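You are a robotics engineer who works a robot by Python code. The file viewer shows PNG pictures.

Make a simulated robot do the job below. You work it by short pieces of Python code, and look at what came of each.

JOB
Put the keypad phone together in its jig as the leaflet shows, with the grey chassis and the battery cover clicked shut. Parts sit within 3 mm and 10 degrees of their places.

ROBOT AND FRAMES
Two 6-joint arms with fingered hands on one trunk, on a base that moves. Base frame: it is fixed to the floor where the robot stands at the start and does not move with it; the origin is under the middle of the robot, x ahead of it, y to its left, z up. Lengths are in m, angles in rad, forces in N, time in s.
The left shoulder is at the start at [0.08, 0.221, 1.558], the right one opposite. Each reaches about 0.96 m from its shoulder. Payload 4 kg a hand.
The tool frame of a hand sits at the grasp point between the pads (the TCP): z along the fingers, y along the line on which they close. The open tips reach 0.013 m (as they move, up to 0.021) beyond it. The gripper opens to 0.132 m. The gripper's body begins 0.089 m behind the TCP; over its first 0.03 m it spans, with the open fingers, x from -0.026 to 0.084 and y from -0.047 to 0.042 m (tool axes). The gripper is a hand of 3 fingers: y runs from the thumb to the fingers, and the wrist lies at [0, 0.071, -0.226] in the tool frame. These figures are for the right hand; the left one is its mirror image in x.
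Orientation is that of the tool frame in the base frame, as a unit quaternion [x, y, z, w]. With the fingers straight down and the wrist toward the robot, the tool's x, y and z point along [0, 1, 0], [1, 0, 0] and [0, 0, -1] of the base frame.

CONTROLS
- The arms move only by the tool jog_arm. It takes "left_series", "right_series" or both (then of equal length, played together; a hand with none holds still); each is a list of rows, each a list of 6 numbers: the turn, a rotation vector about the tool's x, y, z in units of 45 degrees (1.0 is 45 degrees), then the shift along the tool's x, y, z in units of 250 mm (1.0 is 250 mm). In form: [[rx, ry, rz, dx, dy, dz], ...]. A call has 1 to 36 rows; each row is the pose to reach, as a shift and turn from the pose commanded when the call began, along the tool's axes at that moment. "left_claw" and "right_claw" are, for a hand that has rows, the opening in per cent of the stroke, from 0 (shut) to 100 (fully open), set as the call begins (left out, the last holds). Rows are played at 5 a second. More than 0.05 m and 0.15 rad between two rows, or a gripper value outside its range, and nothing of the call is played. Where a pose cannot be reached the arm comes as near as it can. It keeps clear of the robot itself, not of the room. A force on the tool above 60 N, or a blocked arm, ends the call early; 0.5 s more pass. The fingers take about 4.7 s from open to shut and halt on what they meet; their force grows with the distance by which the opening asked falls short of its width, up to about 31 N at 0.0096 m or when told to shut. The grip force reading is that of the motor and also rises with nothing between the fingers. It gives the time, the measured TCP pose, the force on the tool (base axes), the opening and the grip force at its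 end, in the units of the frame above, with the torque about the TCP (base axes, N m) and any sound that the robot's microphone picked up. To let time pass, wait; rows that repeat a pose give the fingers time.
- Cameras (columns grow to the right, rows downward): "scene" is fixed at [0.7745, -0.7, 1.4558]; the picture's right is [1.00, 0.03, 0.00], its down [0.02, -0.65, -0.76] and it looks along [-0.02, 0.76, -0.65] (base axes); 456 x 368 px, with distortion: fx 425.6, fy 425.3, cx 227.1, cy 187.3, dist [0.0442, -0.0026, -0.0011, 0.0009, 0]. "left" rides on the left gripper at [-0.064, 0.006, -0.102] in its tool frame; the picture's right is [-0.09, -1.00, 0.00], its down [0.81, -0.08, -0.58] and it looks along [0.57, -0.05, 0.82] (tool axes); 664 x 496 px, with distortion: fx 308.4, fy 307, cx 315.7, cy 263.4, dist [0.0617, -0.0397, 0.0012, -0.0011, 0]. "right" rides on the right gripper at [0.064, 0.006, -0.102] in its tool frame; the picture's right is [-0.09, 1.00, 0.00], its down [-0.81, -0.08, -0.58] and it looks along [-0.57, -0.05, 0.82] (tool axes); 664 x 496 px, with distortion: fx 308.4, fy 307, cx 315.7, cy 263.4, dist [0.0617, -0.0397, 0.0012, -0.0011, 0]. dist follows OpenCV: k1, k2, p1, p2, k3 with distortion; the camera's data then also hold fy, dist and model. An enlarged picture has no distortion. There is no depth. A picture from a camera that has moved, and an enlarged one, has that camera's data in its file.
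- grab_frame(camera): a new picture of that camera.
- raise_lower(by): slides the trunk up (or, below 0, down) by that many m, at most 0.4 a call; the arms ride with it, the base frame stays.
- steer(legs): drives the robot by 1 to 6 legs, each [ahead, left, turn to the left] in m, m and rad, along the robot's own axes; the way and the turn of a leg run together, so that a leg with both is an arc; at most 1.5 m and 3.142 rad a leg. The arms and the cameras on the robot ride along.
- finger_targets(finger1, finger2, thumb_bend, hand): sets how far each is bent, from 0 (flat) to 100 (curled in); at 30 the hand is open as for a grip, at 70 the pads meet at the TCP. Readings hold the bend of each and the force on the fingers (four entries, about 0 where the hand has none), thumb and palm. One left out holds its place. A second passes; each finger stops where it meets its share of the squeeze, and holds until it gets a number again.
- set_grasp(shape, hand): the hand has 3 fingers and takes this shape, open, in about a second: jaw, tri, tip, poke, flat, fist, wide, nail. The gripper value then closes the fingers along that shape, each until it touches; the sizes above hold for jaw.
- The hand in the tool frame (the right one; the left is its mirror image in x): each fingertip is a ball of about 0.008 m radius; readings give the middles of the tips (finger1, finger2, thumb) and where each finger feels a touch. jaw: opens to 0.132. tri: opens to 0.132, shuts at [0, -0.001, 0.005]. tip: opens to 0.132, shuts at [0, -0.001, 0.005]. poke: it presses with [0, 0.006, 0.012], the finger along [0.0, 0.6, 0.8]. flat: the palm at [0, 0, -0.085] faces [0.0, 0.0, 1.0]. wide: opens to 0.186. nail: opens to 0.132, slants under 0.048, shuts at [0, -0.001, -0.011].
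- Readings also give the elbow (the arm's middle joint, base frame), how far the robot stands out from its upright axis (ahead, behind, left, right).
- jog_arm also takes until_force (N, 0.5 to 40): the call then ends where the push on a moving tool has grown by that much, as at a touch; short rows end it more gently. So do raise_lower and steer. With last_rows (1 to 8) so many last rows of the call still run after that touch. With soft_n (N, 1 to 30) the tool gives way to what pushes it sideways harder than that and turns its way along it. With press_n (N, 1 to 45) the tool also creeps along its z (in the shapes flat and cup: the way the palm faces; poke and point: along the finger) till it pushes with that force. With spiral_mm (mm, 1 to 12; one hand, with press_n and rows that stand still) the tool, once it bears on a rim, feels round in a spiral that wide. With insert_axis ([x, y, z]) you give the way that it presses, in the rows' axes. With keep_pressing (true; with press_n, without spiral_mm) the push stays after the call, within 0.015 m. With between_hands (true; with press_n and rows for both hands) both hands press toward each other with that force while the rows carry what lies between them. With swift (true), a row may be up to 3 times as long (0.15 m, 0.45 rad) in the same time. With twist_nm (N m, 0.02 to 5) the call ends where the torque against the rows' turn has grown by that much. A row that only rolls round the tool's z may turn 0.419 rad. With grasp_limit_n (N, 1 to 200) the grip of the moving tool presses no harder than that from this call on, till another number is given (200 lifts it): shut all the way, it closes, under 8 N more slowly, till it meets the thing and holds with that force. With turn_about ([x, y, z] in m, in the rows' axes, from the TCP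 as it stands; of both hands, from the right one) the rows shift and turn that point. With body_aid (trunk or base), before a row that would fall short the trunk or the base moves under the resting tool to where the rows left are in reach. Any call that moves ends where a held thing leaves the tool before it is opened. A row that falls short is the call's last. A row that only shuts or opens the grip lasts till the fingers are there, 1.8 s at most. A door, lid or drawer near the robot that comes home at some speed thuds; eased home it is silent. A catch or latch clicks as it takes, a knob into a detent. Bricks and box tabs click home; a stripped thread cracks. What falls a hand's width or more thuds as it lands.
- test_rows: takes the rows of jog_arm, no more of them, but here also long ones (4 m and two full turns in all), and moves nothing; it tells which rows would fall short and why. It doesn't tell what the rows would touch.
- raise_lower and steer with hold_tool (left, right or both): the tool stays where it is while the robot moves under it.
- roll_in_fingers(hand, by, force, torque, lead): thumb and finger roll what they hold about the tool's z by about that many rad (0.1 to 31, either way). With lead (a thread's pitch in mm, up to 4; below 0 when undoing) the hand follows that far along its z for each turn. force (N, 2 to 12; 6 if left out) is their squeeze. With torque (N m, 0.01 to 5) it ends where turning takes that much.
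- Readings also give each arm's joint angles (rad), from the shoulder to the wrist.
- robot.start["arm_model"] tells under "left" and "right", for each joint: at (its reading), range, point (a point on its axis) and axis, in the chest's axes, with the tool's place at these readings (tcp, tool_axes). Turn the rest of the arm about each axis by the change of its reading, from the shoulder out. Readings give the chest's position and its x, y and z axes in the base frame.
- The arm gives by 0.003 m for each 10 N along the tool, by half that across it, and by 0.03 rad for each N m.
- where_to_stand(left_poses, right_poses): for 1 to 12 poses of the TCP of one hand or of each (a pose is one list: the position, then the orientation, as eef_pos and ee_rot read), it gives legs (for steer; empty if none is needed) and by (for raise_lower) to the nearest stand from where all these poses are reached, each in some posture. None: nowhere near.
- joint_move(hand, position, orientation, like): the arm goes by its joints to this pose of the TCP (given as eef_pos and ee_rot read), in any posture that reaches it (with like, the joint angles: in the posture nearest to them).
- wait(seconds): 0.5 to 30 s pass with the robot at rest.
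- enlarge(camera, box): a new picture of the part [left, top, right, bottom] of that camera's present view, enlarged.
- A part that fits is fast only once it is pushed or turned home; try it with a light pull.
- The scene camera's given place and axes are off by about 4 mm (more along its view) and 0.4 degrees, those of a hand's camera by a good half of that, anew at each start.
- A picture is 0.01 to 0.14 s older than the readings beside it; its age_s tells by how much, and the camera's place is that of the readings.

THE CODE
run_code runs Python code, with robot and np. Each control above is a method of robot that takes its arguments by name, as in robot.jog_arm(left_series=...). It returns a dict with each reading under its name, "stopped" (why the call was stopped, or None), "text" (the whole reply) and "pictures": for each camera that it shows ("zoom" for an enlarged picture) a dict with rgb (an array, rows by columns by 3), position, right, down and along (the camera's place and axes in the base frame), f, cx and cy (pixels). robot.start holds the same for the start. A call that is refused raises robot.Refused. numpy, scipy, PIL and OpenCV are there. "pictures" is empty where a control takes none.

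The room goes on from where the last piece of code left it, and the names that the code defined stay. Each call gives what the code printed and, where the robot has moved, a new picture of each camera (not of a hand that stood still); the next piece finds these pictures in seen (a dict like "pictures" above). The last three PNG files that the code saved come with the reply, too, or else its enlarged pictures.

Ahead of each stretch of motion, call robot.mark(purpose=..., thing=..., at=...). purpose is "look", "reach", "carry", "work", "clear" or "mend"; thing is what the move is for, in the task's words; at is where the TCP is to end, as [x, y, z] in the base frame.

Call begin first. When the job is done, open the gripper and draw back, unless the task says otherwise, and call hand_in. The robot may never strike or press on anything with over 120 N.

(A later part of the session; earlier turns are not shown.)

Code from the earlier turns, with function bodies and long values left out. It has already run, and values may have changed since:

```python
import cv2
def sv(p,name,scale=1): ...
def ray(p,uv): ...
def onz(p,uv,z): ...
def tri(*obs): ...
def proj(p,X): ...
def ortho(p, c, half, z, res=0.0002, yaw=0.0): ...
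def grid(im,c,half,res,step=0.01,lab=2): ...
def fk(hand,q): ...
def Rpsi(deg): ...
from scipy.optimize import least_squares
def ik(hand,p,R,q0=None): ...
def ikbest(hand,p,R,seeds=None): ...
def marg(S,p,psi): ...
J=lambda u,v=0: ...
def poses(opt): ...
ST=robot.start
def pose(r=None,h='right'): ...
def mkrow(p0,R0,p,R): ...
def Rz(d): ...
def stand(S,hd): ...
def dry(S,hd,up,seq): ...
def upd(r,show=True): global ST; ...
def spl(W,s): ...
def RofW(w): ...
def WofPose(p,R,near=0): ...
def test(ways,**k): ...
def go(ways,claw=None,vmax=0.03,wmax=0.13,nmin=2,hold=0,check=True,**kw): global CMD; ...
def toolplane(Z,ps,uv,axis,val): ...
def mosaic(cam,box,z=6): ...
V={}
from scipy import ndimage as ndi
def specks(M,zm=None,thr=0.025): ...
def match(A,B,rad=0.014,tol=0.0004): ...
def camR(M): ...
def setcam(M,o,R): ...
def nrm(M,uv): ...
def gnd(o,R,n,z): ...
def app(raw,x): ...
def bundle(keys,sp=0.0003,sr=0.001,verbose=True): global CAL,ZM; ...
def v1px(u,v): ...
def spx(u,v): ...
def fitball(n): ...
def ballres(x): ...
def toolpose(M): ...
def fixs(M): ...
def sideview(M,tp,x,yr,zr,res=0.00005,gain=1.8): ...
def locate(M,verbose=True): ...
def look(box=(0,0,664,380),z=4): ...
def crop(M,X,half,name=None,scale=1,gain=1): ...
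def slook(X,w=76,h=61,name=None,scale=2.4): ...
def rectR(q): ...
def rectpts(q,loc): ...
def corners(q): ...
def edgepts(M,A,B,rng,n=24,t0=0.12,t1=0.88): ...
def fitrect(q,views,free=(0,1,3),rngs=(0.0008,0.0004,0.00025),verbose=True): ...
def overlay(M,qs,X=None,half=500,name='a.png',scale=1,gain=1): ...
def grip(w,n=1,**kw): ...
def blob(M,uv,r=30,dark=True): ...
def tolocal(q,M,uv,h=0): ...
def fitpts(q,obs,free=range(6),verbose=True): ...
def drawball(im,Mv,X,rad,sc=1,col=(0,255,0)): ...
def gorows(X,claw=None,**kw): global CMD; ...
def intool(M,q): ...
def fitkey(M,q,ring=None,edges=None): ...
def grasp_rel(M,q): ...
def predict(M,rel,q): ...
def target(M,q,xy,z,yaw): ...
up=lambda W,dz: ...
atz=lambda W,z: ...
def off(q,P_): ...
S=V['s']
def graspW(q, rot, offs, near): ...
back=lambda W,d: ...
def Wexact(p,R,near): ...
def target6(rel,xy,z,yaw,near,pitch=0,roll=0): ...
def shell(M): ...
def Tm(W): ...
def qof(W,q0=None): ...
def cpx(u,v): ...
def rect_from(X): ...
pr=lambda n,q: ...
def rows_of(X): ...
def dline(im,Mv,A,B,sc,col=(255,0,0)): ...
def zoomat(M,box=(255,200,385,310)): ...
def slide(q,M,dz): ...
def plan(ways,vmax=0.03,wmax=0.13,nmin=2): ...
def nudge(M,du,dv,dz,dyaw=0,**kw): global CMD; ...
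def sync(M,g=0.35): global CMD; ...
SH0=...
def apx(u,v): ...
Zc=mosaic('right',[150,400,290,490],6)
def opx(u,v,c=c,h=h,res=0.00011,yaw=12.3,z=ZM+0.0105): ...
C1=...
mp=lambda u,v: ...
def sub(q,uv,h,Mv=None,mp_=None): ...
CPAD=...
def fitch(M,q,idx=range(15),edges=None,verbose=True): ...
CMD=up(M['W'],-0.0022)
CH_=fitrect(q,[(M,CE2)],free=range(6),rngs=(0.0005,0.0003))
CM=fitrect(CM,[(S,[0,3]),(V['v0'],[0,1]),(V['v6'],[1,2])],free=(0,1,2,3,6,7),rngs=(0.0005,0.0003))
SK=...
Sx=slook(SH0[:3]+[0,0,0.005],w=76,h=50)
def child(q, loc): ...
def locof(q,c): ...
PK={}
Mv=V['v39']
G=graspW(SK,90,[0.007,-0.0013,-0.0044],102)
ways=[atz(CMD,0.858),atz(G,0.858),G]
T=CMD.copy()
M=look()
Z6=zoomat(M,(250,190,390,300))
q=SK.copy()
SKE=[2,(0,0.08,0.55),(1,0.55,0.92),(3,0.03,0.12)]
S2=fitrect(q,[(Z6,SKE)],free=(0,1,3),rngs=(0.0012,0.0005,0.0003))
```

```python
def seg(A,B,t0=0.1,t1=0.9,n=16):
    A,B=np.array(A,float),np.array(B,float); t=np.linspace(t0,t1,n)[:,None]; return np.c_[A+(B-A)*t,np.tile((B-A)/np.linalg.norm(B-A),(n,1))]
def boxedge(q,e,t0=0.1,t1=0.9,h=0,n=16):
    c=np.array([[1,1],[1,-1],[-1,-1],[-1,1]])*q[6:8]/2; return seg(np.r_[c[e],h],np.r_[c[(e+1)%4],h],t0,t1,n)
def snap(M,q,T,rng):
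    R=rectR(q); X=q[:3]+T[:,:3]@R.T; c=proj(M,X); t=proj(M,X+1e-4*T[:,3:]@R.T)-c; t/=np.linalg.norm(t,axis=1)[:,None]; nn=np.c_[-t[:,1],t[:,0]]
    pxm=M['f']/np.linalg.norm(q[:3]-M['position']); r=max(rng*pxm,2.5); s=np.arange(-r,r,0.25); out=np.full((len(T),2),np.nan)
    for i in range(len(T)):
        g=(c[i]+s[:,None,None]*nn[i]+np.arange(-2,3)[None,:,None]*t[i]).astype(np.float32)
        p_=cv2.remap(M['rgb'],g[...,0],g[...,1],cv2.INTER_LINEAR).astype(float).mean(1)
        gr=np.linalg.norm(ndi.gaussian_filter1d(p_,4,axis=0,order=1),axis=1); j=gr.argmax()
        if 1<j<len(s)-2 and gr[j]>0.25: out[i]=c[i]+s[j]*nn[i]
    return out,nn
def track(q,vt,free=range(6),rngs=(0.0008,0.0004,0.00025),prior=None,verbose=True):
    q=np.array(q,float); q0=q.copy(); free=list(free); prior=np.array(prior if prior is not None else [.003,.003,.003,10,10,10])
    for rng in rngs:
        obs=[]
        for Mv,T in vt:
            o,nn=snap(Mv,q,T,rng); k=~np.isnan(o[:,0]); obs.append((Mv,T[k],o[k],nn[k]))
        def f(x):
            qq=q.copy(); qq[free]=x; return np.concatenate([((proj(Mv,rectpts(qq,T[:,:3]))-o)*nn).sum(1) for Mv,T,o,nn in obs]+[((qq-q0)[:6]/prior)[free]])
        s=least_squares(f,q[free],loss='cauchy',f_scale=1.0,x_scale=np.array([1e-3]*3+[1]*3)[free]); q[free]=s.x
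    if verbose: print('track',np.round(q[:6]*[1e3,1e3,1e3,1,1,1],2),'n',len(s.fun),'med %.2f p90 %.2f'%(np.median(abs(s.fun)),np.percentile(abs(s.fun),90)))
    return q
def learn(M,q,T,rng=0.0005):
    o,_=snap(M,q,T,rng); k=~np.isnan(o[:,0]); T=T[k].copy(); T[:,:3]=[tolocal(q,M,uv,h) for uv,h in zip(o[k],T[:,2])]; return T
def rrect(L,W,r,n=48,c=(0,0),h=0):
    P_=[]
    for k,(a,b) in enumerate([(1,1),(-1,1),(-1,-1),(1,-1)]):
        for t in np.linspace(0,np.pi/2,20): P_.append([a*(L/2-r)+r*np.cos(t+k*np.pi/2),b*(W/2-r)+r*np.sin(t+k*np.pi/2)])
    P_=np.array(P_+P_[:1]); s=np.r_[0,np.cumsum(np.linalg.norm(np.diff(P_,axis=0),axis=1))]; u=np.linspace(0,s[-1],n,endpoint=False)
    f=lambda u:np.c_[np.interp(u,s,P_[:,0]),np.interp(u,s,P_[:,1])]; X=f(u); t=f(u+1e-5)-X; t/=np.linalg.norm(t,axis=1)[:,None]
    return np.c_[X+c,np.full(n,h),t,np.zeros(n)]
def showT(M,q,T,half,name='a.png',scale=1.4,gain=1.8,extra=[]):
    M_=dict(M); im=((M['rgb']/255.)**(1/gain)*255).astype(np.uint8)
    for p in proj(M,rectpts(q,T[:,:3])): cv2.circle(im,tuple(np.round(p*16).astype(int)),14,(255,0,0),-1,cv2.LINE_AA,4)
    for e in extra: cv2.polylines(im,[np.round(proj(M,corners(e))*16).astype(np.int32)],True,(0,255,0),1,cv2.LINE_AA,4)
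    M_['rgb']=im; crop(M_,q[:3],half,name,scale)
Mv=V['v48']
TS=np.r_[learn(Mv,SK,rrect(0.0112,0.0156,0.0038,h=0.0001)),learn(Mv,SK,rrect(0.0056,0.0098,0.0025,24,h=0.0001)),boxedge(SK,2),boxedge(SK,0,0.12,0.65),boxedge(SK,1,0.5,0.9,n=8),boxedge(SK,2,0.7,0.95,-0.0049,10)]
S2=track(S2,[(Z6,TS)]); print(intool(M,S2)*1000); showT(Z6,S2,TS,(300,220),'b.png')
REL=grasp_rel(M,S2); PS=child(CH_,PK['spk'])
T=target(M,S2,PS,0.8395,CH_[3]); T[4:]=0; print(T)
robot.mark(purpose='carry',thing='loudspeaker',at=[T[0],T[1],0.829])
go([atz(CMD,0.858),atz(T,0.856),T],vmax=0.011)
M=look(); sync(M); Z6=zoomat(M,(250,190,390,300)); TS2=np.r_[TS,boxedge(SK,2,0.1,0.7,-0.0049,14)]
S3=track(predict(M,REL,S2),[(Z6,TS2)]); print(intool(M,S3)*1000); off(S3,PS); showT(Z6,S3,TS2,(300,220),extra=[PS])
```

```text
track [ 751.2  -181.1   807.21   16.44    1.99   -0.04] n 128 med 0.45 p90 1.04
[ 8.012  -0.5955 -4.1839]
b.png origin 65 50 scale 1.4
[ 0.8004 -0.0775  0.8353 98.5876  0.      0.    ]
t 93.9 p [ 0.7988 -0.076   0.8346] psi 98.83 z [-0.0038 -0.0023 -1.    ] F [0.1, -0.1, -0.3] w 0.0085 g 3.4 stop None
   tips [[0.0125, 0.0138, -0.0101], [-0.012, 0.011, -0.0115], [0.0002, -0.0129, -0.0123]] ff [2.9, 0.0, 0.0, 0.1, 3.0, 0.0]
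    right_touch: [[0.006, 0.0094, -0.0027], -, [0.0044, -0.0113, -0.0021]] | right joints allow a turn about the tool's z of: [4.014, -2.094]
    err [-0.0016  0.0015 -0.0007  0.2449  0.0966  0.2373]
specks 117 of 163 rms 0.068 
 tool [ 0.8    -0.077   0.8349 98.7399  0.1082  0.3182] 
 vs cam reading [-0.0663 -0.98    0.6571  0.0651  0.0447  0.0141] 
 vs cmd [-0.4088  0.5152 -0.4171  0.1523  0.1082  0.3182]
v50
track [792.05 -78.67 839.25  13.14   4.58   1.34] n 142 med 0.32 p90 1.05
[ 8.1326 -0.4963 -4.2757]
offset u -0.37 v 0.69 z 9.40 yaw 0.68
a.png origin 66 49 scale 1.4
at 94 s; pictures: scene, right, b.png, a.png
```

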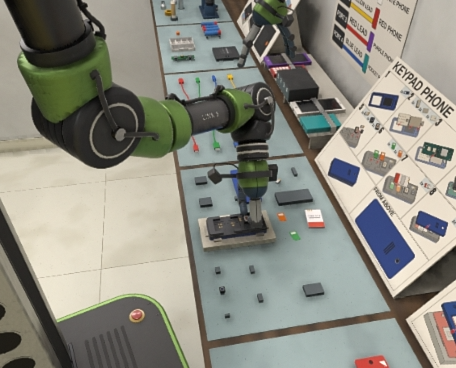

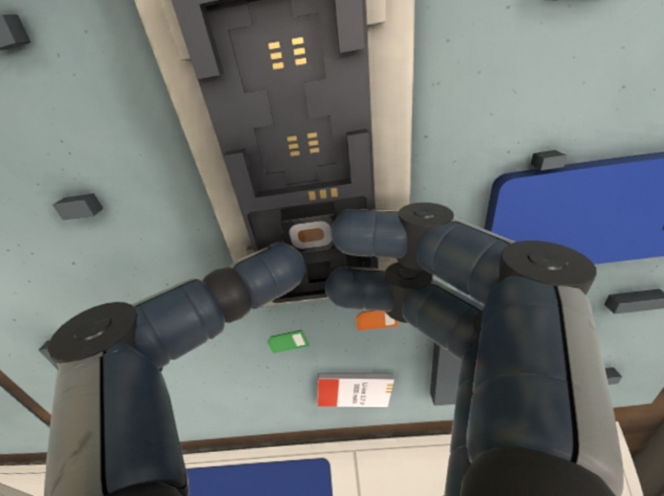

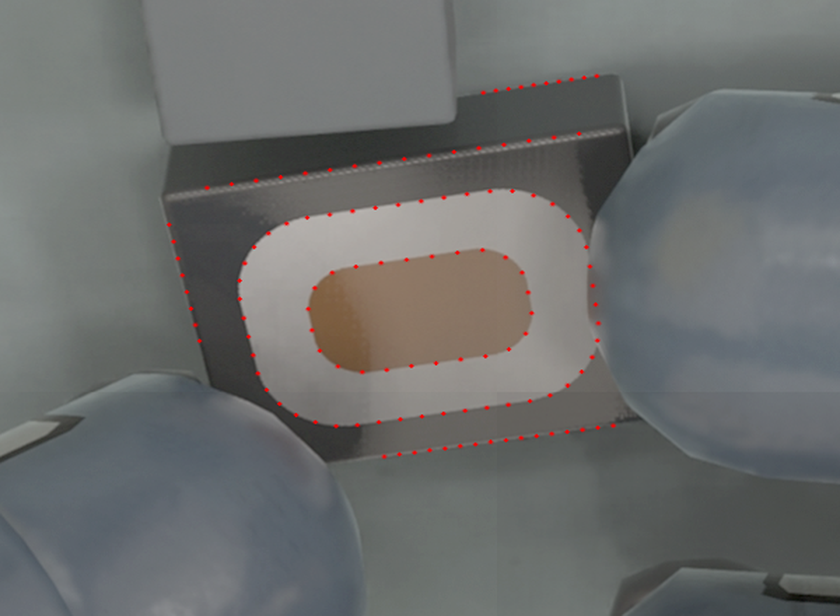

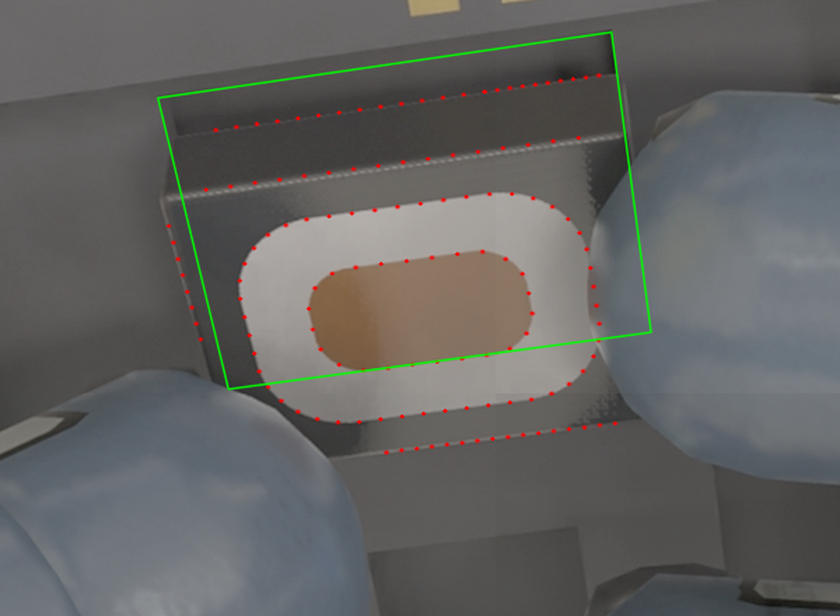

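```python
def bottom(q,h): b=q.copy(); b[:3]=rectpts(q,[0,0,-h])[0]; return b
def chassis(M,idx=range(15)):
    global CH_
    q=fitch(M,CH_,idx,verbose=False); s=M['f']/1233.6; idx=list(idx)
    uv=[blob(M,proj(M,rectpts(q,CPAD[i])[0]),int((30 if i<12 else 22)*s),False) for i in idx]
    q=fitpts(CH_,[(M,CPAD[idx],uv)],free=(0,1,3)); off(q,CH_); CH_=q; return q
CH_[4:6]=0; chassis(M); PS=child(CH_,PK['spk'])
REL=grasp_rel(M,S3); b=bottom(S3,0.005); off(b,PS)
T=target(M,b,PS,b[2],CH_[3]); T[2]=0.8289; T[4:]=CMD[4:]; print(T,CMD)
go([T],nmin=5)
M=look(); sync(M); Z6=zoomat(M,(250,190,390,300)); chassis(M); PS=child(CH_,PK['spk'])
S4=track(predict(M,REL,S3),[(Z6,TS2)]); print(intool(M,S4)*1000); off(bottom(S4,0.005),PS); showT(Z6,S4,TS2,(300,220),extra=[PS])
```

```text
fitpts [771.12 -84.   832.79  12.49   0.     0.   115.79  48.22] rms px 0.15
offset u -0.02 v -0.03 z 0.00 yaw 0.03
offset u -0.74 v 0.82 z 4.44 yaw 0.65
[ 0.8009 -0.0777  0.8289 98.086   0.0757  0.2228] [ 0.8003 -0.0773  0.8352 98.6942  0.0757  0.2228]
t 95.3 p [ 0.8008 -0.0773  0.8297] psi 97.80 z [ 0.0003 -0.004  -1.    ] F [0.0, 0.2, -0.4] w 0.0085 g 3.6 stop None
   tips [[0.0125, 0.0138, -0.0101], [-0.012, 0.011, -0.0115], [0.0002, -0.0129, -0.0123]] ff [2.9, 0.2, 0.0, 0.0, 2.9, 0.0]
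    right_touch: [[0.0058, 0.0092, -0.0036], -, [0.005, -0.011, -0.0025]] | right joints allow a turn about the tool's z of: [4.014, -2.094]
    err [-0.0001  0.0004  0.0008 -0.2902  0.1529 -0.2072]
specks 115 of 155 rms 0.070 
 tool [ 0.8006 -0.078   0.8287 97.8262  0.2409  0.0445] 
 vs cam reading [-0.7094 -0.2649  0.7426 -0.012  -0.1161  0.0936] 
 vs cmd [-0.3194 -0.3082 -0.1632 -0.2598  0.1652 -0.1782]
v51
fitpts [771.06 -83.98 832.79  12.48   0.     0.   115.79  48.22] rms px 0.12
offset u -0.06 v 0.03 z 0.00 yaw -0.01
track [793.48 -79.64 831.7   11.86   5.26   0.35] n 142 med 0.58 p90 1.83
[ 7.2612 -0.6679 -2.9571]
offset u 0.45 v -0.54 z -3.10 yaw -0.62
a.png origin 65 51 scale 1.4
at 95 s; pictures: scene, right, a.png
```

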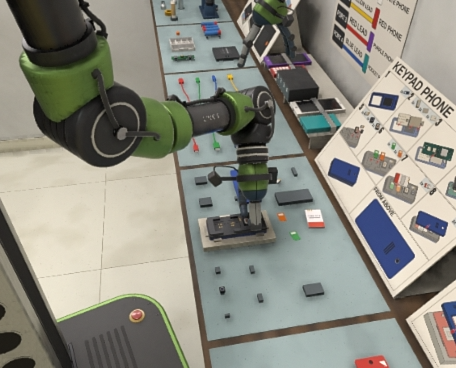

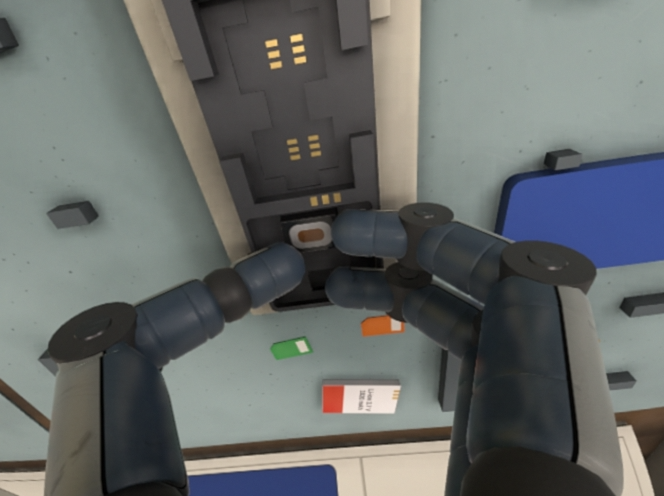

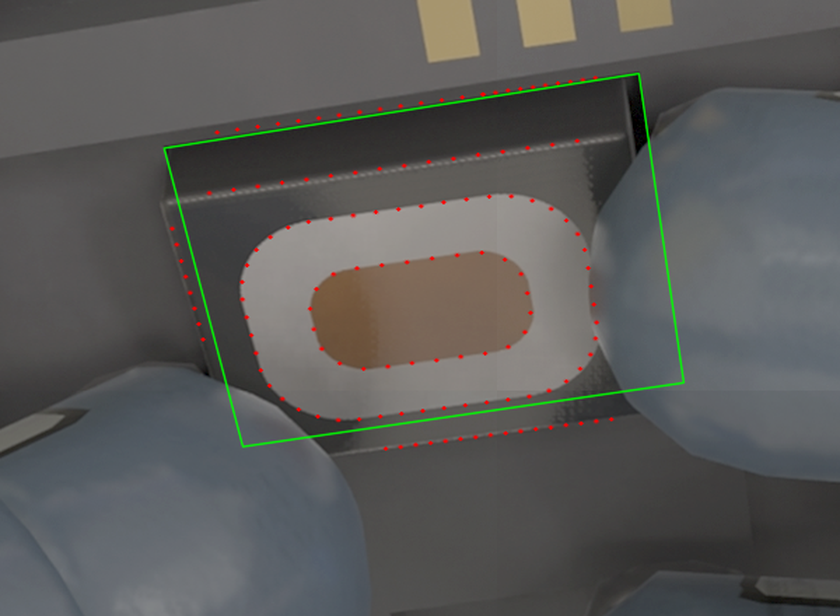

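```python
robot.mark(purpose='clear',thing='loudspeaker',at=list(M['W'][:3]))
grip(0.0155); M=look(); Z6=zoomat(M,(250,190,390,300)); chassis(M); PS=child(CH_,PK['spk'])
q=SK.copy(); q[:4]=PS[:4]; q[2]=0.8322
TS3=TS[:-10]; S5=track(q,[(Z6,TS3)]); off(S5,PS); showT(Z6,S5,TS3,(300,220),extra=[PS])
```

```text
t 96.4 p [ 0.8007 -0.0774  0.8298] psi 97.68 z [ 0.0003 -0.004  -1.    ] F [0.3, 0.1, 0.2] w 0.0149 g 0.1 stop None
   tips [[0.0117, 0.0163, -0.0091], [-0.0132, 0.0141, -0.0114], [0.0001, -0.0165, -0.0121]] ff [0.1, 0.0, 0.1, 0.0, 0.0, 0.1]
    right_mean force: [0.17, -0.05, 0.08] | right joints allow a turn about the tool's z of: [4.014, -2.094]
specks 115 of 157 rms 0.069 
 tool [ 0.8005 -0.0781  0.8287 97.7396  0.2599 -0.035 ] 
 vs cam reading [-0.6809 -0.2702  0.6817 -0.0345 -0.1112  0.0727] 
 vs cmd [-0.27   -0.288  -0.0997 -0.1646  0.0685 -0.133 ]
v52
fitpts [771.11 -83.62 832.79  12.74   0.     0.   115.79  48.22] rms px 0.12
offset u 0.12 v 0.35 z 0.00 yaw 0.26
track [792.37 -79.12 832.18  12.7    0.57  -0.05] n 118 med 0.32 p90 1.43
offset u -0.19 v -0.28 z 2.36 yaw -0.04
a.png origin 75 41 scale 1.4
at 96 s; pictures: scene, right, a.png
```

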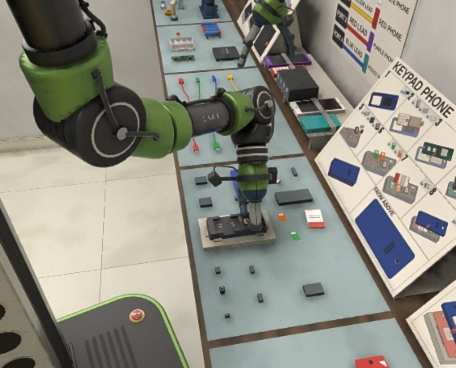

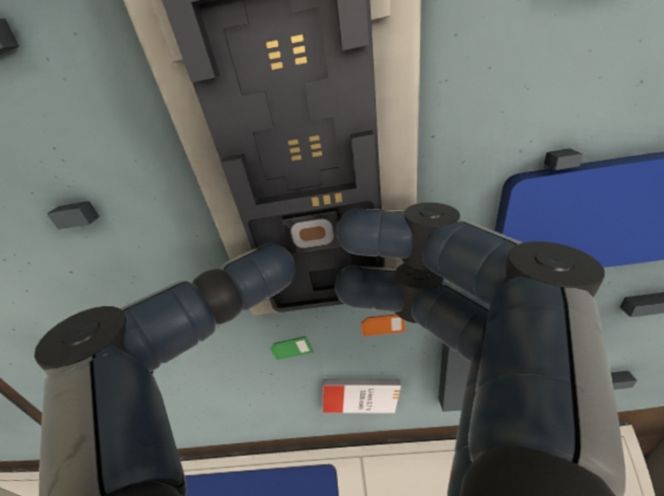

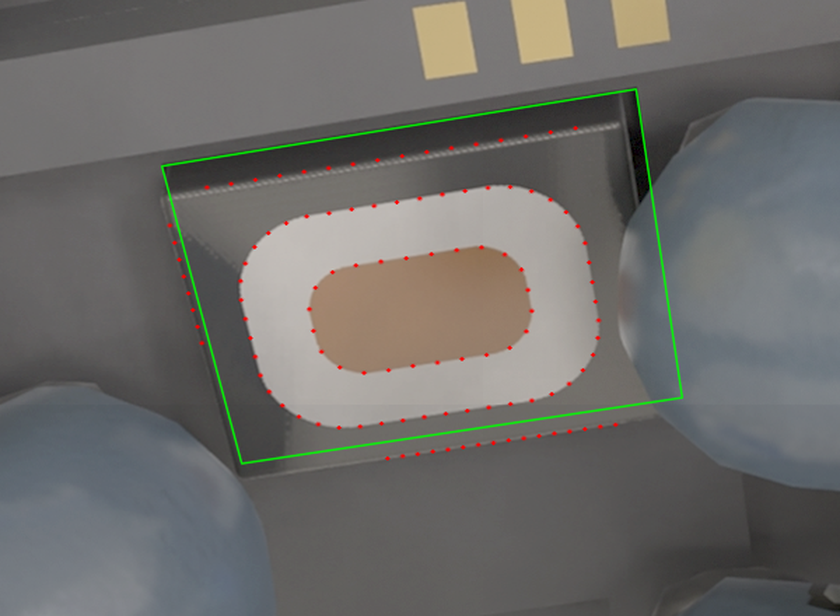

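```python
sync(M)
CM=fitrect(CM,[(S,[0,3]),(V['v0'],[0,1]),(V['v6'],[1,2]),(V['v48'],[0,1,2,3])],free=(0,1,2,3,6,7),rngs=(0.0004,0.0003))
G=graspW(CM,78,[0.0058,-0.0011,-0.0045],90); print(G)
robot.mark(purpose='reach',thing='camera module',at=list(G[:3]))
ways=[atz(CMD,0.858),atz(G,0.86),G]
if test(ways,vmax=0.018):
    go(ways,vmax=0.018)
    M=look(); sync(M); print(intool(M,CM)*1000); Z6=zoomat(M,(250,190,390,300)); overlay(Z6,[CM],half=(350,250),scale=1.3,gain=1.6)
```

```text
fit [ 748.38 -236.3   815.35   12.37    0.      0.      9.74    9.75] res px [(0, 24, 0.0), (3, 24, 0.0), (0, 24, 0.0), (1, 24, 0.0), (1, 24, 0.2), (2, 21, 0.0), (0, 24, 0.0), (1, 24, 0.1), (2, 24, 0.0), (3, 24, 0.0)]
[ 0.7542 -0.2352  0.8109 90.3743  0.      0.    ]
15 rows: every row is in reach
t 99.6 p [ 0.7553 -0.2349  0.8103] psi 90.34 z [-0.     0.004 -1.   ] F [-0.1, 0.2, -0.4] w 0.015 g 0.0 stop None
   tips [[0.0117, 0.0163, -0.0091], [-0.0119, 0.0163, -0.0109], [0.0001, -0.0165, -0.0121]] ff [0.0, 0.1, 0.0, 0.1, 0.1, 0.0]
    right joints allow a turn about the tool's z of: [3.316, -1.571]
    err [ 0.0011  0.0003 -0.0006 -0.0305 -0.2292 -0.0007]
specks 74 of 114 rms 0.053 
 tool [ 0.7554 -0.2345  0.8105 90.375  -0.352   0.0019] 
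 vs cam reading [-0.4886  0.3482  1.2376  0.0282 -0.0284  0.0482] 
 vs cmd [ 1.2563  0.6765 -0.3949  0.0007 -0.352   0.0019]
v53
[ 7.0609 -1.738  -4.9054]
a.png origin 0 41 scale 1.3
at 100 s; pictures: scene, right, a.png
```

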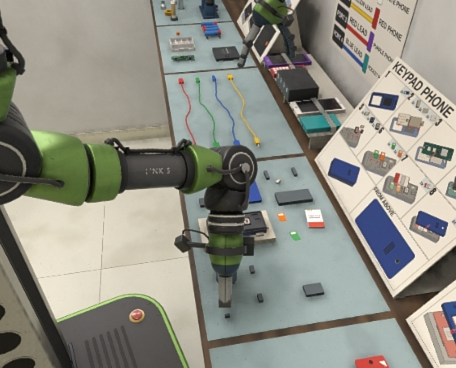

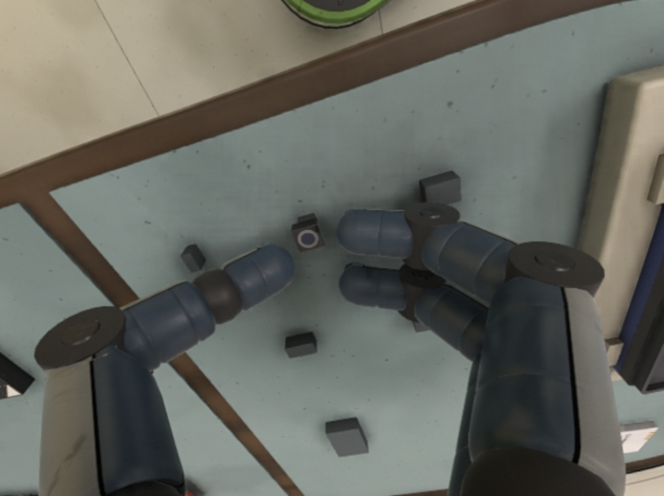

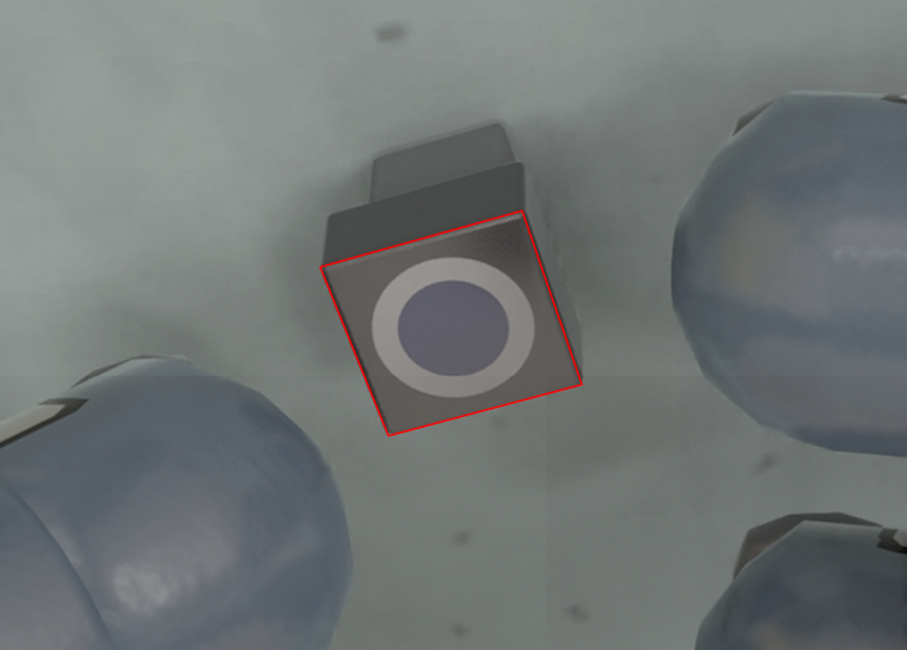

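```python
TC=np.r_[learn(Z6,CM,rrect(0.0078,0.0078,0.00389,32,h=0.0001)),learn(Z6,CM,rrect(0.0053,0.0053,0.00264,24,h=0.0001)),boxedge(CM,2),boxedge(CM,1,0.55,0.92,n=8),boxedge(CM,2,0.1,0.8,-0.005,12)]
T=CMD.copy(); T[:3]+=np.array([-0.0009,-0.0005,0.0002])
gorows([T,T],claw=0.0,grasp_limit_n=4)
M=look(); sync(M); Z6=zoomat(M,(250,190,390,300))
A2=track(CM,[(Z6,TC)],rngs=(0.001,0.0005,0.0003)); print(intool(M,A2)*1000); showT(Z6,A2,TC,(300,220))
```

```text
t 100.6 p [ 0.7535 -0.2349  0.8102] psi 90.34 z [-0.     0.006 -1.   ] F [0.6, 0.2, 2.1] w 0.0001 g 4.3 stop None
   tips [[0.0122, 0.0086, -0.01], [-0.0118, 0.0066, -0.0117], [-0.0001, -0.0083, -0.0106]] ff [2.2, 0.0, 0.0, 0.1, 2.8, 0.0]
    right_touch: [[0.0069, 0.0036, -0.0024], -, [0.0028, -0.0048, -0.0037]] | right joints allow a turn about the tool's z of: [3.316, -1.571]
    err [-0.0002  0.0005 -0.0007 -0.031  -0.0974 -0.0024]
specks 63 of 105 rms 0.070 
 tool [ 0.754  -0.2355  0.8107 90.3752 -0.3264  0.0094] 
 vs cam reading [-0.3769  0.5535  1.7882 -0.0351 -0.0621  0.0202] 
 vs cmd [ 0.2715 -0.09   -0.24    0.0005 -0.08    0.0081]
v54
track [ 748.65 -236.37  815.06   21.43    0.52    0.32] n 95 med 0.17 p90 2.89
[ 5.341  -0.7909 -4.3921]
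a.png origin 66 90 scale 1.4
at 101 s; pictures: scene, right, a.png
```

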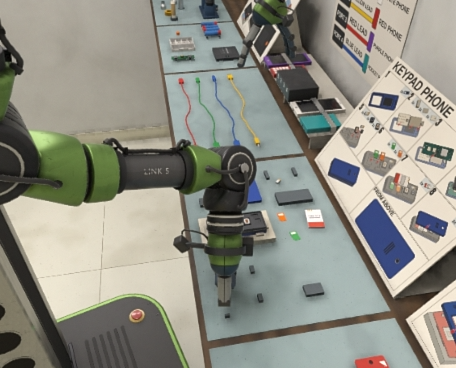

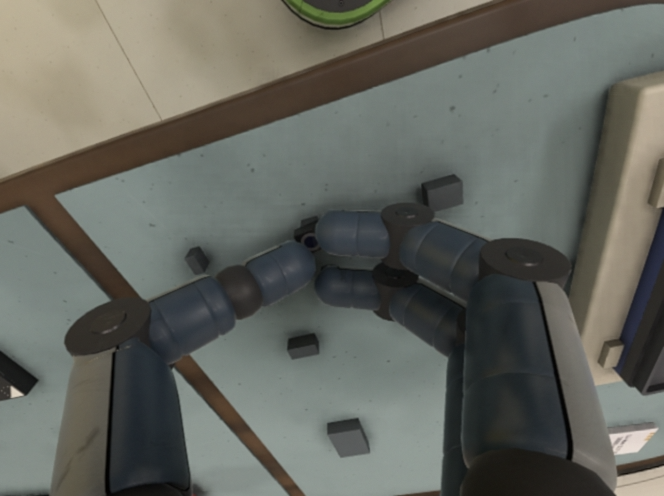

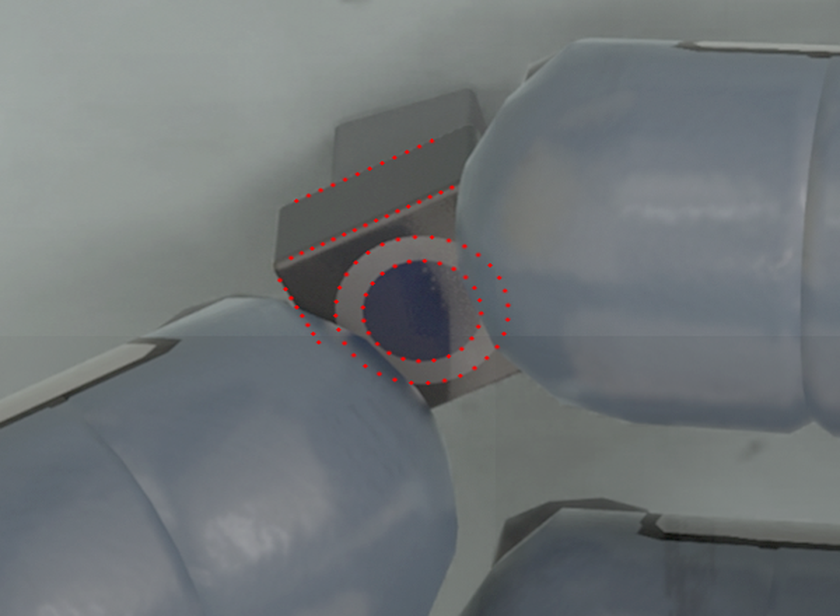

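```python
def visible(M,q,T,marg=0.0006):
    tp=toolpose(M); X=rectpts(q,T[:,:3]); d=X-M['position']; d/=np.linalg.norm(d,axis=1)[:,None]; ok=np.ones(len(T),bool)
    for t,r,x in zip(np.array(ST['right_fingertips']),(.008,.008,.009),(0.0116,-0.0116,0.0003)):
        for k in (0,0.004,0.008):
            c=tp[0]+tp[1]@np.array([x,t[1]+np.sign(t[1])*k,t[2]-k*(0.35 if x!=0.0003 else 1)])-M['position']; ok&=np.linalg.norm(np.cross(d,c),axis=1)>r+marg
    return T[ok]
TC=np.r_[TC,boxedge(CM,0,0.3,0.9,n=10)]
REL=grasp_rel(M,A2); PC=child(CH_,PK['cam'])
T=target(M,A2,PC,0.84,CH_[3])
robot.mark(purpose='carry',thing='camera module',at=[T[0],T[1],0.829])
gorows([up(CMD,d) for d in (0.003,0.008,0.015,0.021,0.024)])
M=look(); Z6=zoomat(M,(250,190,390,300)); q=predict(M,REL,A2); TV=visible(M,q,TC)
A3=track(q,[(Z6,TV)]); print(intool(M,A3)*1000); showT(Z6,A3,TV,(300,220))
```

```text
t 102.1 p [ 0.7532 -0.2367  0.8345] psi 90.34 z [-0.     0.008 -1.   ] F [0.4, 0.7, -0.3] w 0.0001 g 4.2 stop None
   tips [[0.0116, 0.0085, -0.0088], [-0.0121, 0.006, -0.0115], [0.0001, -0.0082, -0.0123]] ff [4.1, 0.0, 0.0, 0.0, 4.1, 0.1]
    right_touch: [[0.0069, 0.0041, -0.0017], -, [0.0045, -0.0057, -0.002]] | right joints allow a turn about the tool's z of: [3.142, -1.571]
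    err [-0.0006 -0.0012 -0.0003 -0.0313 -0.156  -0.0084]
specks 99 of 157 rms 0.052 
 tool [ 0.7539 -0.2355  0.8339 90.4032 -0.3331  0.0348] 
 vs cam reading [ 0.0589  0.6381  0.2793 -0.0016 -0.0818  0.0188] 
 vs cmd [ 0.064  -0.0034 -0.8936  0.0281 -0.0307  0.0279]
v55
track [ 748.15 -235.64  838.94   24.3     8.12    7.  ] n 60 med 0.30 p90 2.43
[ 5.719  -0.1128 -5.0038]
a.png origin 76 89 scale 1.4
at 102 s; pictures: scene, right, a.png
```

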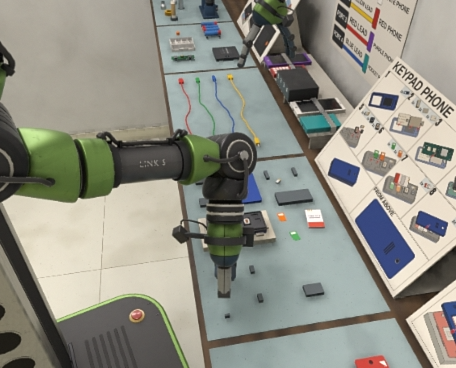

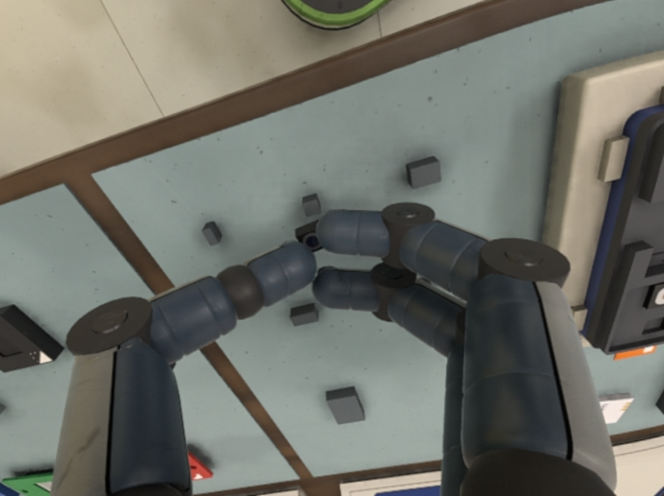

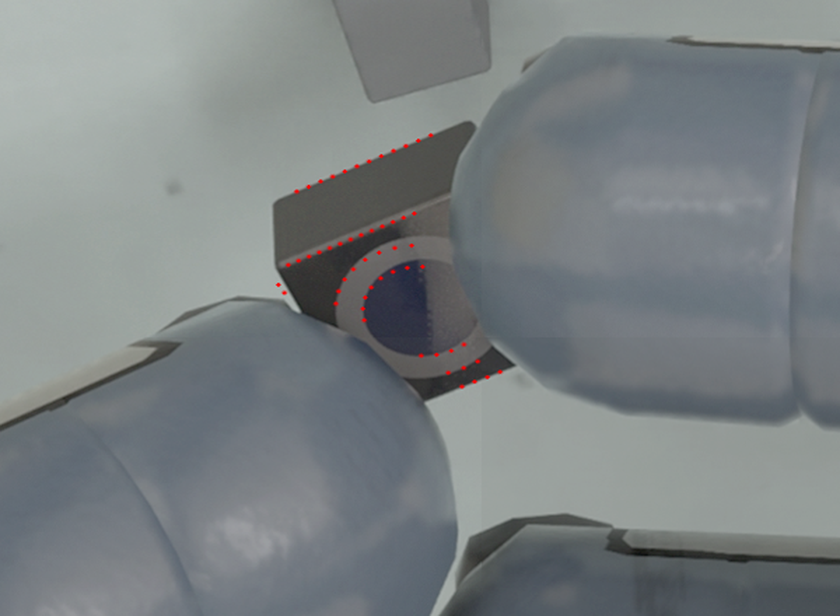

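```python
sync(M)
zp=lambda u,v:(np.array([u,v])+.5)/1.4-.5+[76,89]
a=0.00487
TC2=np.r_[TC,seg([-a,-a,0],[-a,-a,-0.005],0.15,0.85,8),boxedge(CM,1,0.72,0.95,n=6)]
q=predict(M,REL,A2); q[2]-=0.0005
q=fitpts(q,[(Z6,[[-a,-a,-0.005],[-a,a,-0.005],[-a,-a,0],[0,0,0]],[zp(271,201),zp(473,119),zp(276,266),zp(421,307)])],free=(0,1,3,4,5))
TV=visible(M,q,TC2,0.0003)
A3=track(q,[(Z6,TV)],rngs=(0.0003,0.00025),prior=[.002,.002,.0003,10,10,5]); print(intool(M,A3)*1000); showT(Z6,A3,TV,(150,150),scale=3)
```

```text
fitpts [ 748.72 -235.67  837.83   17.7     7.39   -2.23    9.74    9.75] rms px 0.60
track [ 748.31 -235.65  838.42   19.39    5.05   -0.91] n 75 med 0.16 p90 0.39
[ 5.5668 -0.1253 -4.4828]
a.png origin 226 157 scale 3
at 102 s; pictures: a.png
```

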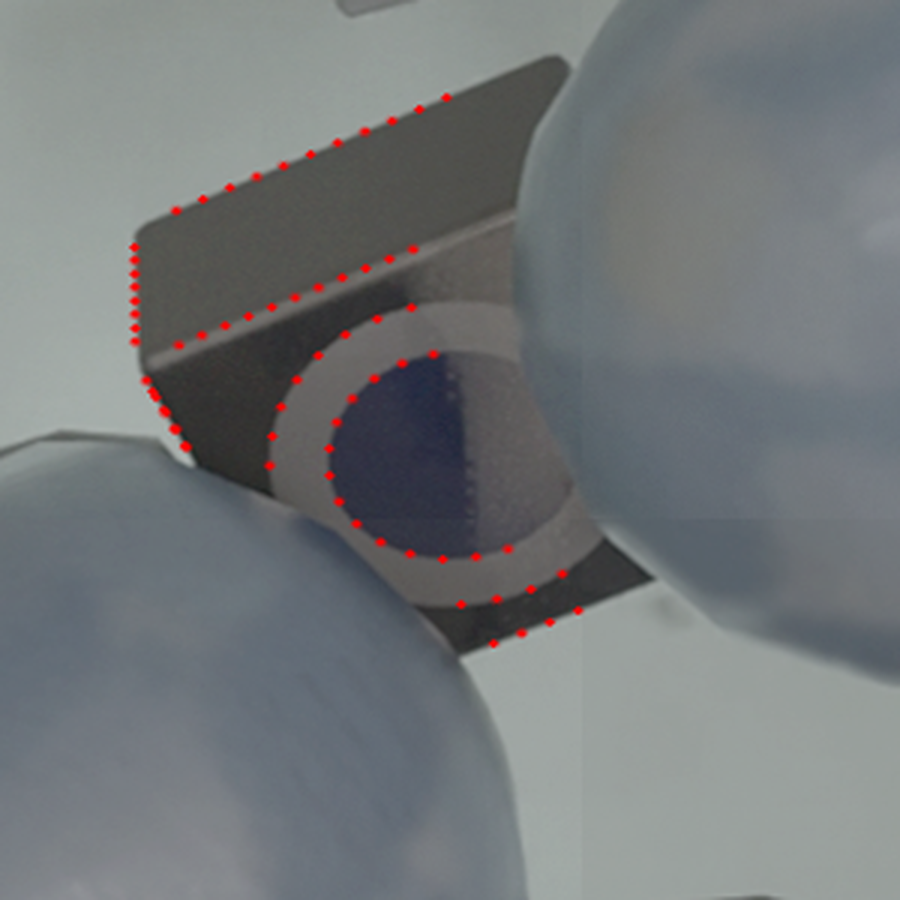

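```python
A3=slide(A3,M,-0.0003); REL=grasp_rel(M,A3); b=bottom(A3,0.005)
T=target(M,b,PC,0.8335,CH_[3]); T[4:]=CMD[4:]; print(T)
go([atz(CMD,0.852),atz(T,0.852),T],vmax=0.013)
M=look(); sync(M); Z6=zoomat(M,(250,190,390,300)); chassis(M,range(6,15)); PC=child(CH_,PK['cam'])
A4=track(predict(M,REL,A3),[(Z6,TV)],rngs=(0.0003,0.00025),prior=[.002,.002,.00003,10,10,5]); print(intool(M,A4)*1000); off(bottom(A4,0.005),PC); showT(Z6,A4,TV,(250,200),scale=1.8,extra=[PC],gain=2.2)
```

```text
[ 0.8216 -0.0738  0.8343 83.7506 -0.3239  0.0265]
t 106.1 p [ 0.8202 -0.073   0.8333] psi 83.70 z [-0.0016  0.0081 -1.    ] F [-0.1, -1.1, 0.3] w 0.0001 g 4.2 stop None
   tips [[0.0116, 0.0082, -0.0099], [-0.0121, 0.006, -0.0115], [0.0001, -0.0095, -0.0108]] ff [3.9, 0.0, 0.0, 0.0, 4.4, 0.0]
    right_touch: [[0.0068, 0.0031, -0.0031], -, [0.0051, -0.0068, -0.0008]] | right joints allow a turn about the tool's z of: [3.84, -2.269]
    err [-0.0014  0.0008 -0.001  -0.0531 -0.1273  0.1131]
specks 99 of 150 rms 0.061 
 tool [ 0.8208 -0.0744  0.8337 83.8482 -0.3299  0.2369] 
 vs cam reading [-0.7059 -0.1356  0.5439  0.0171 -0.0201 -0.0539] 
 vs cmd [-0.752  -0.5744 -0.6051  0.0976 -0.006   0.2104]
v56
fitpts [771.13 -83.57 832.79  12.69   0.     0.   115.79  48.22] rms px 0.18
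offset u 0.03 v 0.04 z 0.00 yaw -0.04
track [815.54 -74.41 837.9    1.91  10.62 -10.87] n 47 med 0.74 p90 3.46
[ 5.2679 -0.5802 -4.1875]
offset u -1.52 v -1.55 z 3.39 yaw -10.78
a.png origin 120 109 scale 1.8
at 106 s; pictures: scene, right, a.png
```

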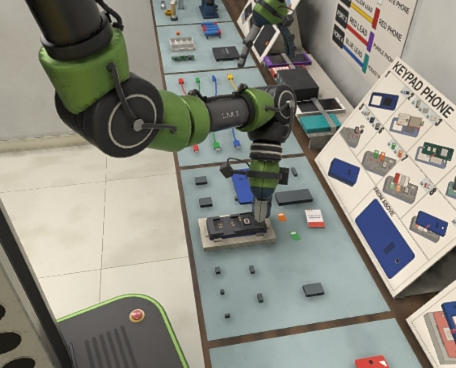

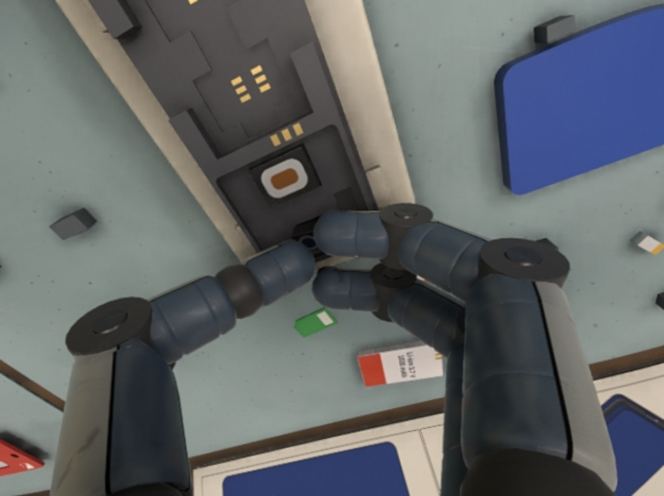

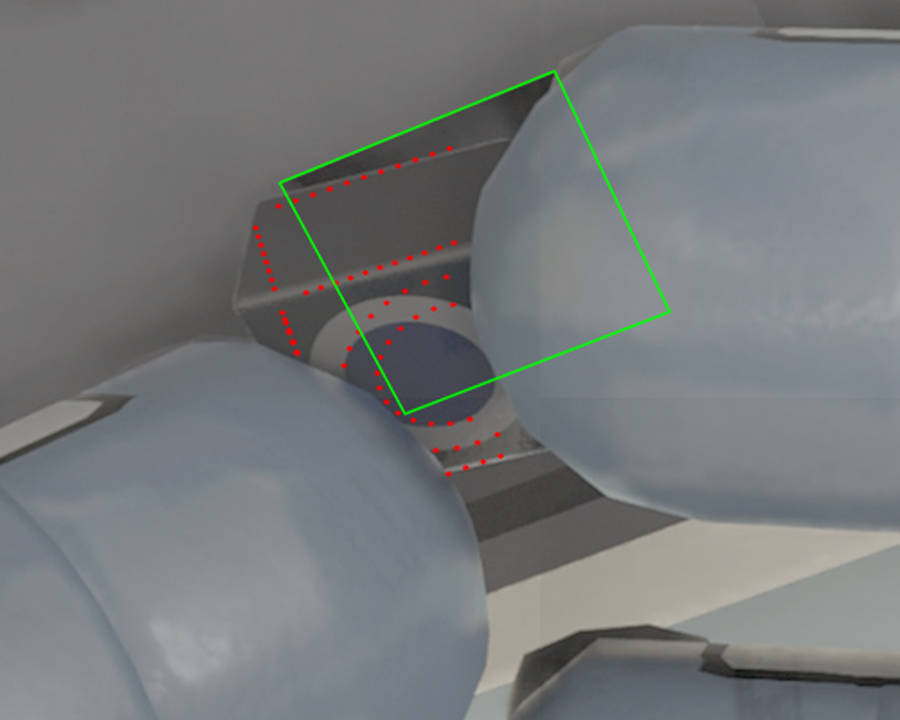

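```python
zp=lambda u,v:(np.array([u,v])+.5)/1.8-.5+[120,109]
q=predict(M,REL,A3); q[2]-=0.0003
q=fitpts(q,[(Z6,[[-a,-a,-0.005],[-a,-a,0],[0,0,0],[-a,0.0025,0],[-a,0.0025,-0.005]],[zp(259,203),zp(231,303),zp(420,374),zp(440,247),zp(462,148)])],free=(0,1,3,4,5))
TV=visible(M,q,TC2,0.0003)
for zs in (0.00003,0.001):
    A4=track(q,[(Z6,TV)],rngs=(0.0004,0.00025,0.0002),prior=[.002,.002,zs,10,10,10]); print(intool(M,A4)*1000); off(bottom(A4,0.005),PC); off(bottom(A4,0.0025),PC)
showT(Z6,A4,TV,(150,150),scale=3,extra=[PC],gain=2.2)
tp=toolpose(M)
print('touch in part',[rectR(A4).T@(tp[0]+tp[1]@np.array(t)-A4[:3])*1000 for t in ([0.0068,0.0031,-0.0028],[0.0048,-0.0066,-0.0014])])
print(np.round((corners(bottom(A4,0.005))-PC[:3])@Rz(CH_[3])*1000,1))
```

```text
fitpts [815.88 -75.52 837.59   8.75   7.44   8.84   9.74   9.75] rms px 2.92
track [815.87 -75.59 837.6   12.11  10.13  12.5 ] n 75 med 0.43 p90 1.81
[ 4.8075 -1.7186 -3.8976]
offset u -1.24 v -0.92 z 3.11 yaw -0.58
offset u -0.82 v -1.47 z 5.52 yaw -0.58
track [814.68 -75.2  839.66  14.17  10.69  14.9 ] n 75 med 0.55 p90 1.61
[ 6.0444 -1.4451 -5.9521]
offset u -2.41 v -0.11 z 5.23 yaw 1.48
offset u -1.94 v -0.74 z 7.61 yaw 1.48
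a.png origin 204 164 scale 3
touch in part [array([ 1.4287,  3.6454, -3.9793]), array([ 0.2295, -6.2479, -3.1231])]
[[ 2.5  4.7  5.6]
 [ 2.3 -4.7  3.1]
 [-7.3 -4.9  4.9]
 [-7.1  4.5  7.4]]
at 106 s; pictures: a.png
```

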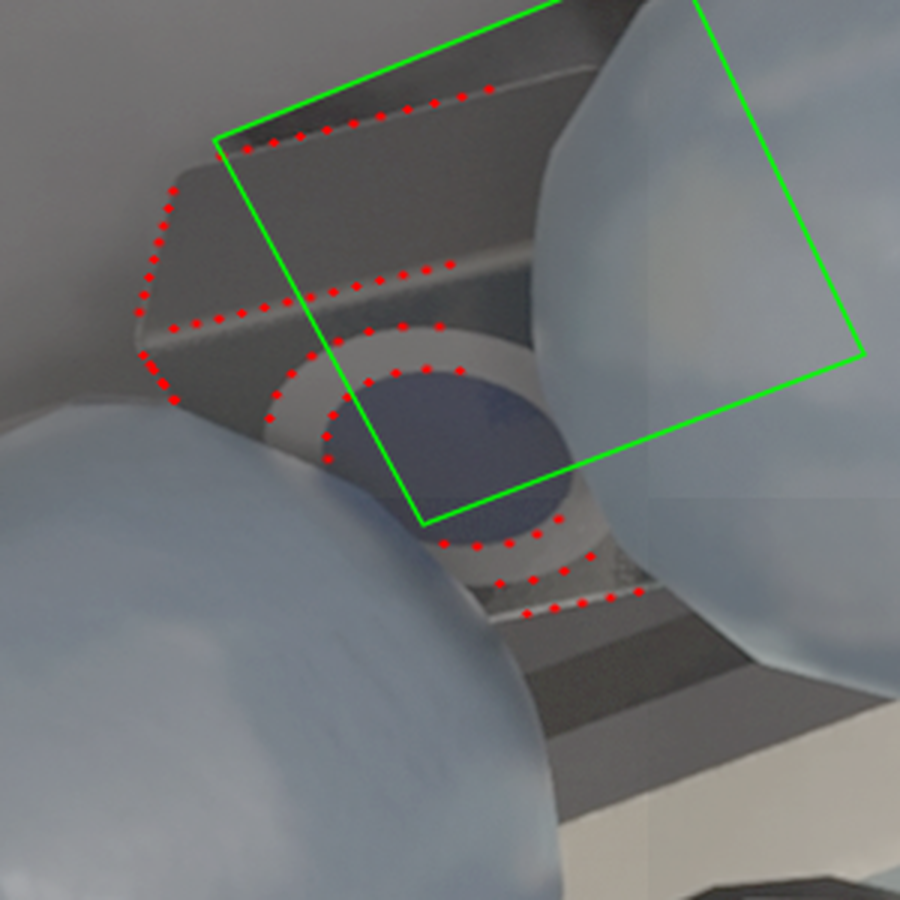

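```python
A4=track(slide(q,M,0.0002),[(Z6,TV)],rngs=(0.0004,0.00025,0.0002),prior=[.002,.002,0.00003,10,10,10])
REL=grasp_rel(M,A4); b=bottom(A4,0.0042); RELb=grasp_rel(M,b)
T=target6(RELb,PC,0.8295,CH_[3],84,pitch=A4[4]-4,roll=A4[5]); print(T); T[2]=0.8295
go([T],nmin=5)
M=look(); sync(M); Z6=zoomat(M,(250,190,390,300)); chassis(M,range(6,15)); PC=child(CH_,PK['cam'])
TV2=TV[TV[:,2]>-0.003]
A5=track(predict(M,REL,A4),[(Z6,TV2)],rngs=(0.0004,0.00025),prior=[.002,.002,.00003,10,10,10]); print(intool(M,A5)*1000); off(bottom(A5,0.0042),PC); showT(Z6,A5,TV,(200,170),scale=2.2,extra=[PC],gain=2.2)
print(np.round((corners(bottom(A5,0.005))-PC[:3])@Rz(CH_[3])*1000,1))
```

```text
track [815.76 -75.56 837.8   12.06  10.19  12.47] n 75 med 0.46 p90 1.77
[ 0.8218 -0.073   0.8298 84.5001 -1.5792 -3.563 ]
t 107.7 p [ 0.8212 -0.0731  0.829 ] psi 84.53 z [ 0.0629  0.017  -0.9979] F [-0.9, -0.7, -0.4] w 0.0001 g 4.3 stop None
   tips [[0.012, 0.0088, -0.009], [-0.0121, 0.006, -0.0115], [0.0, -0.0077, -0.0121]] ff [4.3, 0.0, 0.0, 0.0, 4.5, 0.0]
    right_touch: [[0.0064, 0.0035, -0.0021], -, [0.0052, -0.0053, -0.0017]] | right joints allow a turn about the tool's z of: [3.84, -2.269]
    err [-0.0006 -0.0001 -0.0005 -0.0073  0.2633  0.0681]
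specks 100 of 153 rms 0.070 
 tool [ 0.8215 -0.0735  0.8295 84.4442 -1.2719 -3.4641] 
 vs cam reading [-0.3353  0.3328 -0.0232 -0.0374 -0.092   0.0447] 
 vs cmd [-0.2814 -0.4989 -0.0172 -0.0559  0.3073  0.0989]
v57
fitpts [771.04 -83.52 832.79  12.65   0.     0.   115.79  48.22] rms px 0.20
offset u -0.08 v 0.07 z 0.00 yaw -0.05
track [816.45 -74.81 833.24  23.8    4.67  22.1 ] n 50 med 0.59 p90 3.63
[ 4.6482 -1.6707 -4.0798]
offset u -0.20 v 0.08 z -0.32 yaw 11.15
a.png origin 153 148 scale 2.2
[[ 3.7  5.8  0.4]
 [ 5.2 -3.2 -3.3]
 [-4.4 -5.  -2.5]
 [-5.8  3.9  1.2]]
at 108 s; pictures: scene, right, a.png
```

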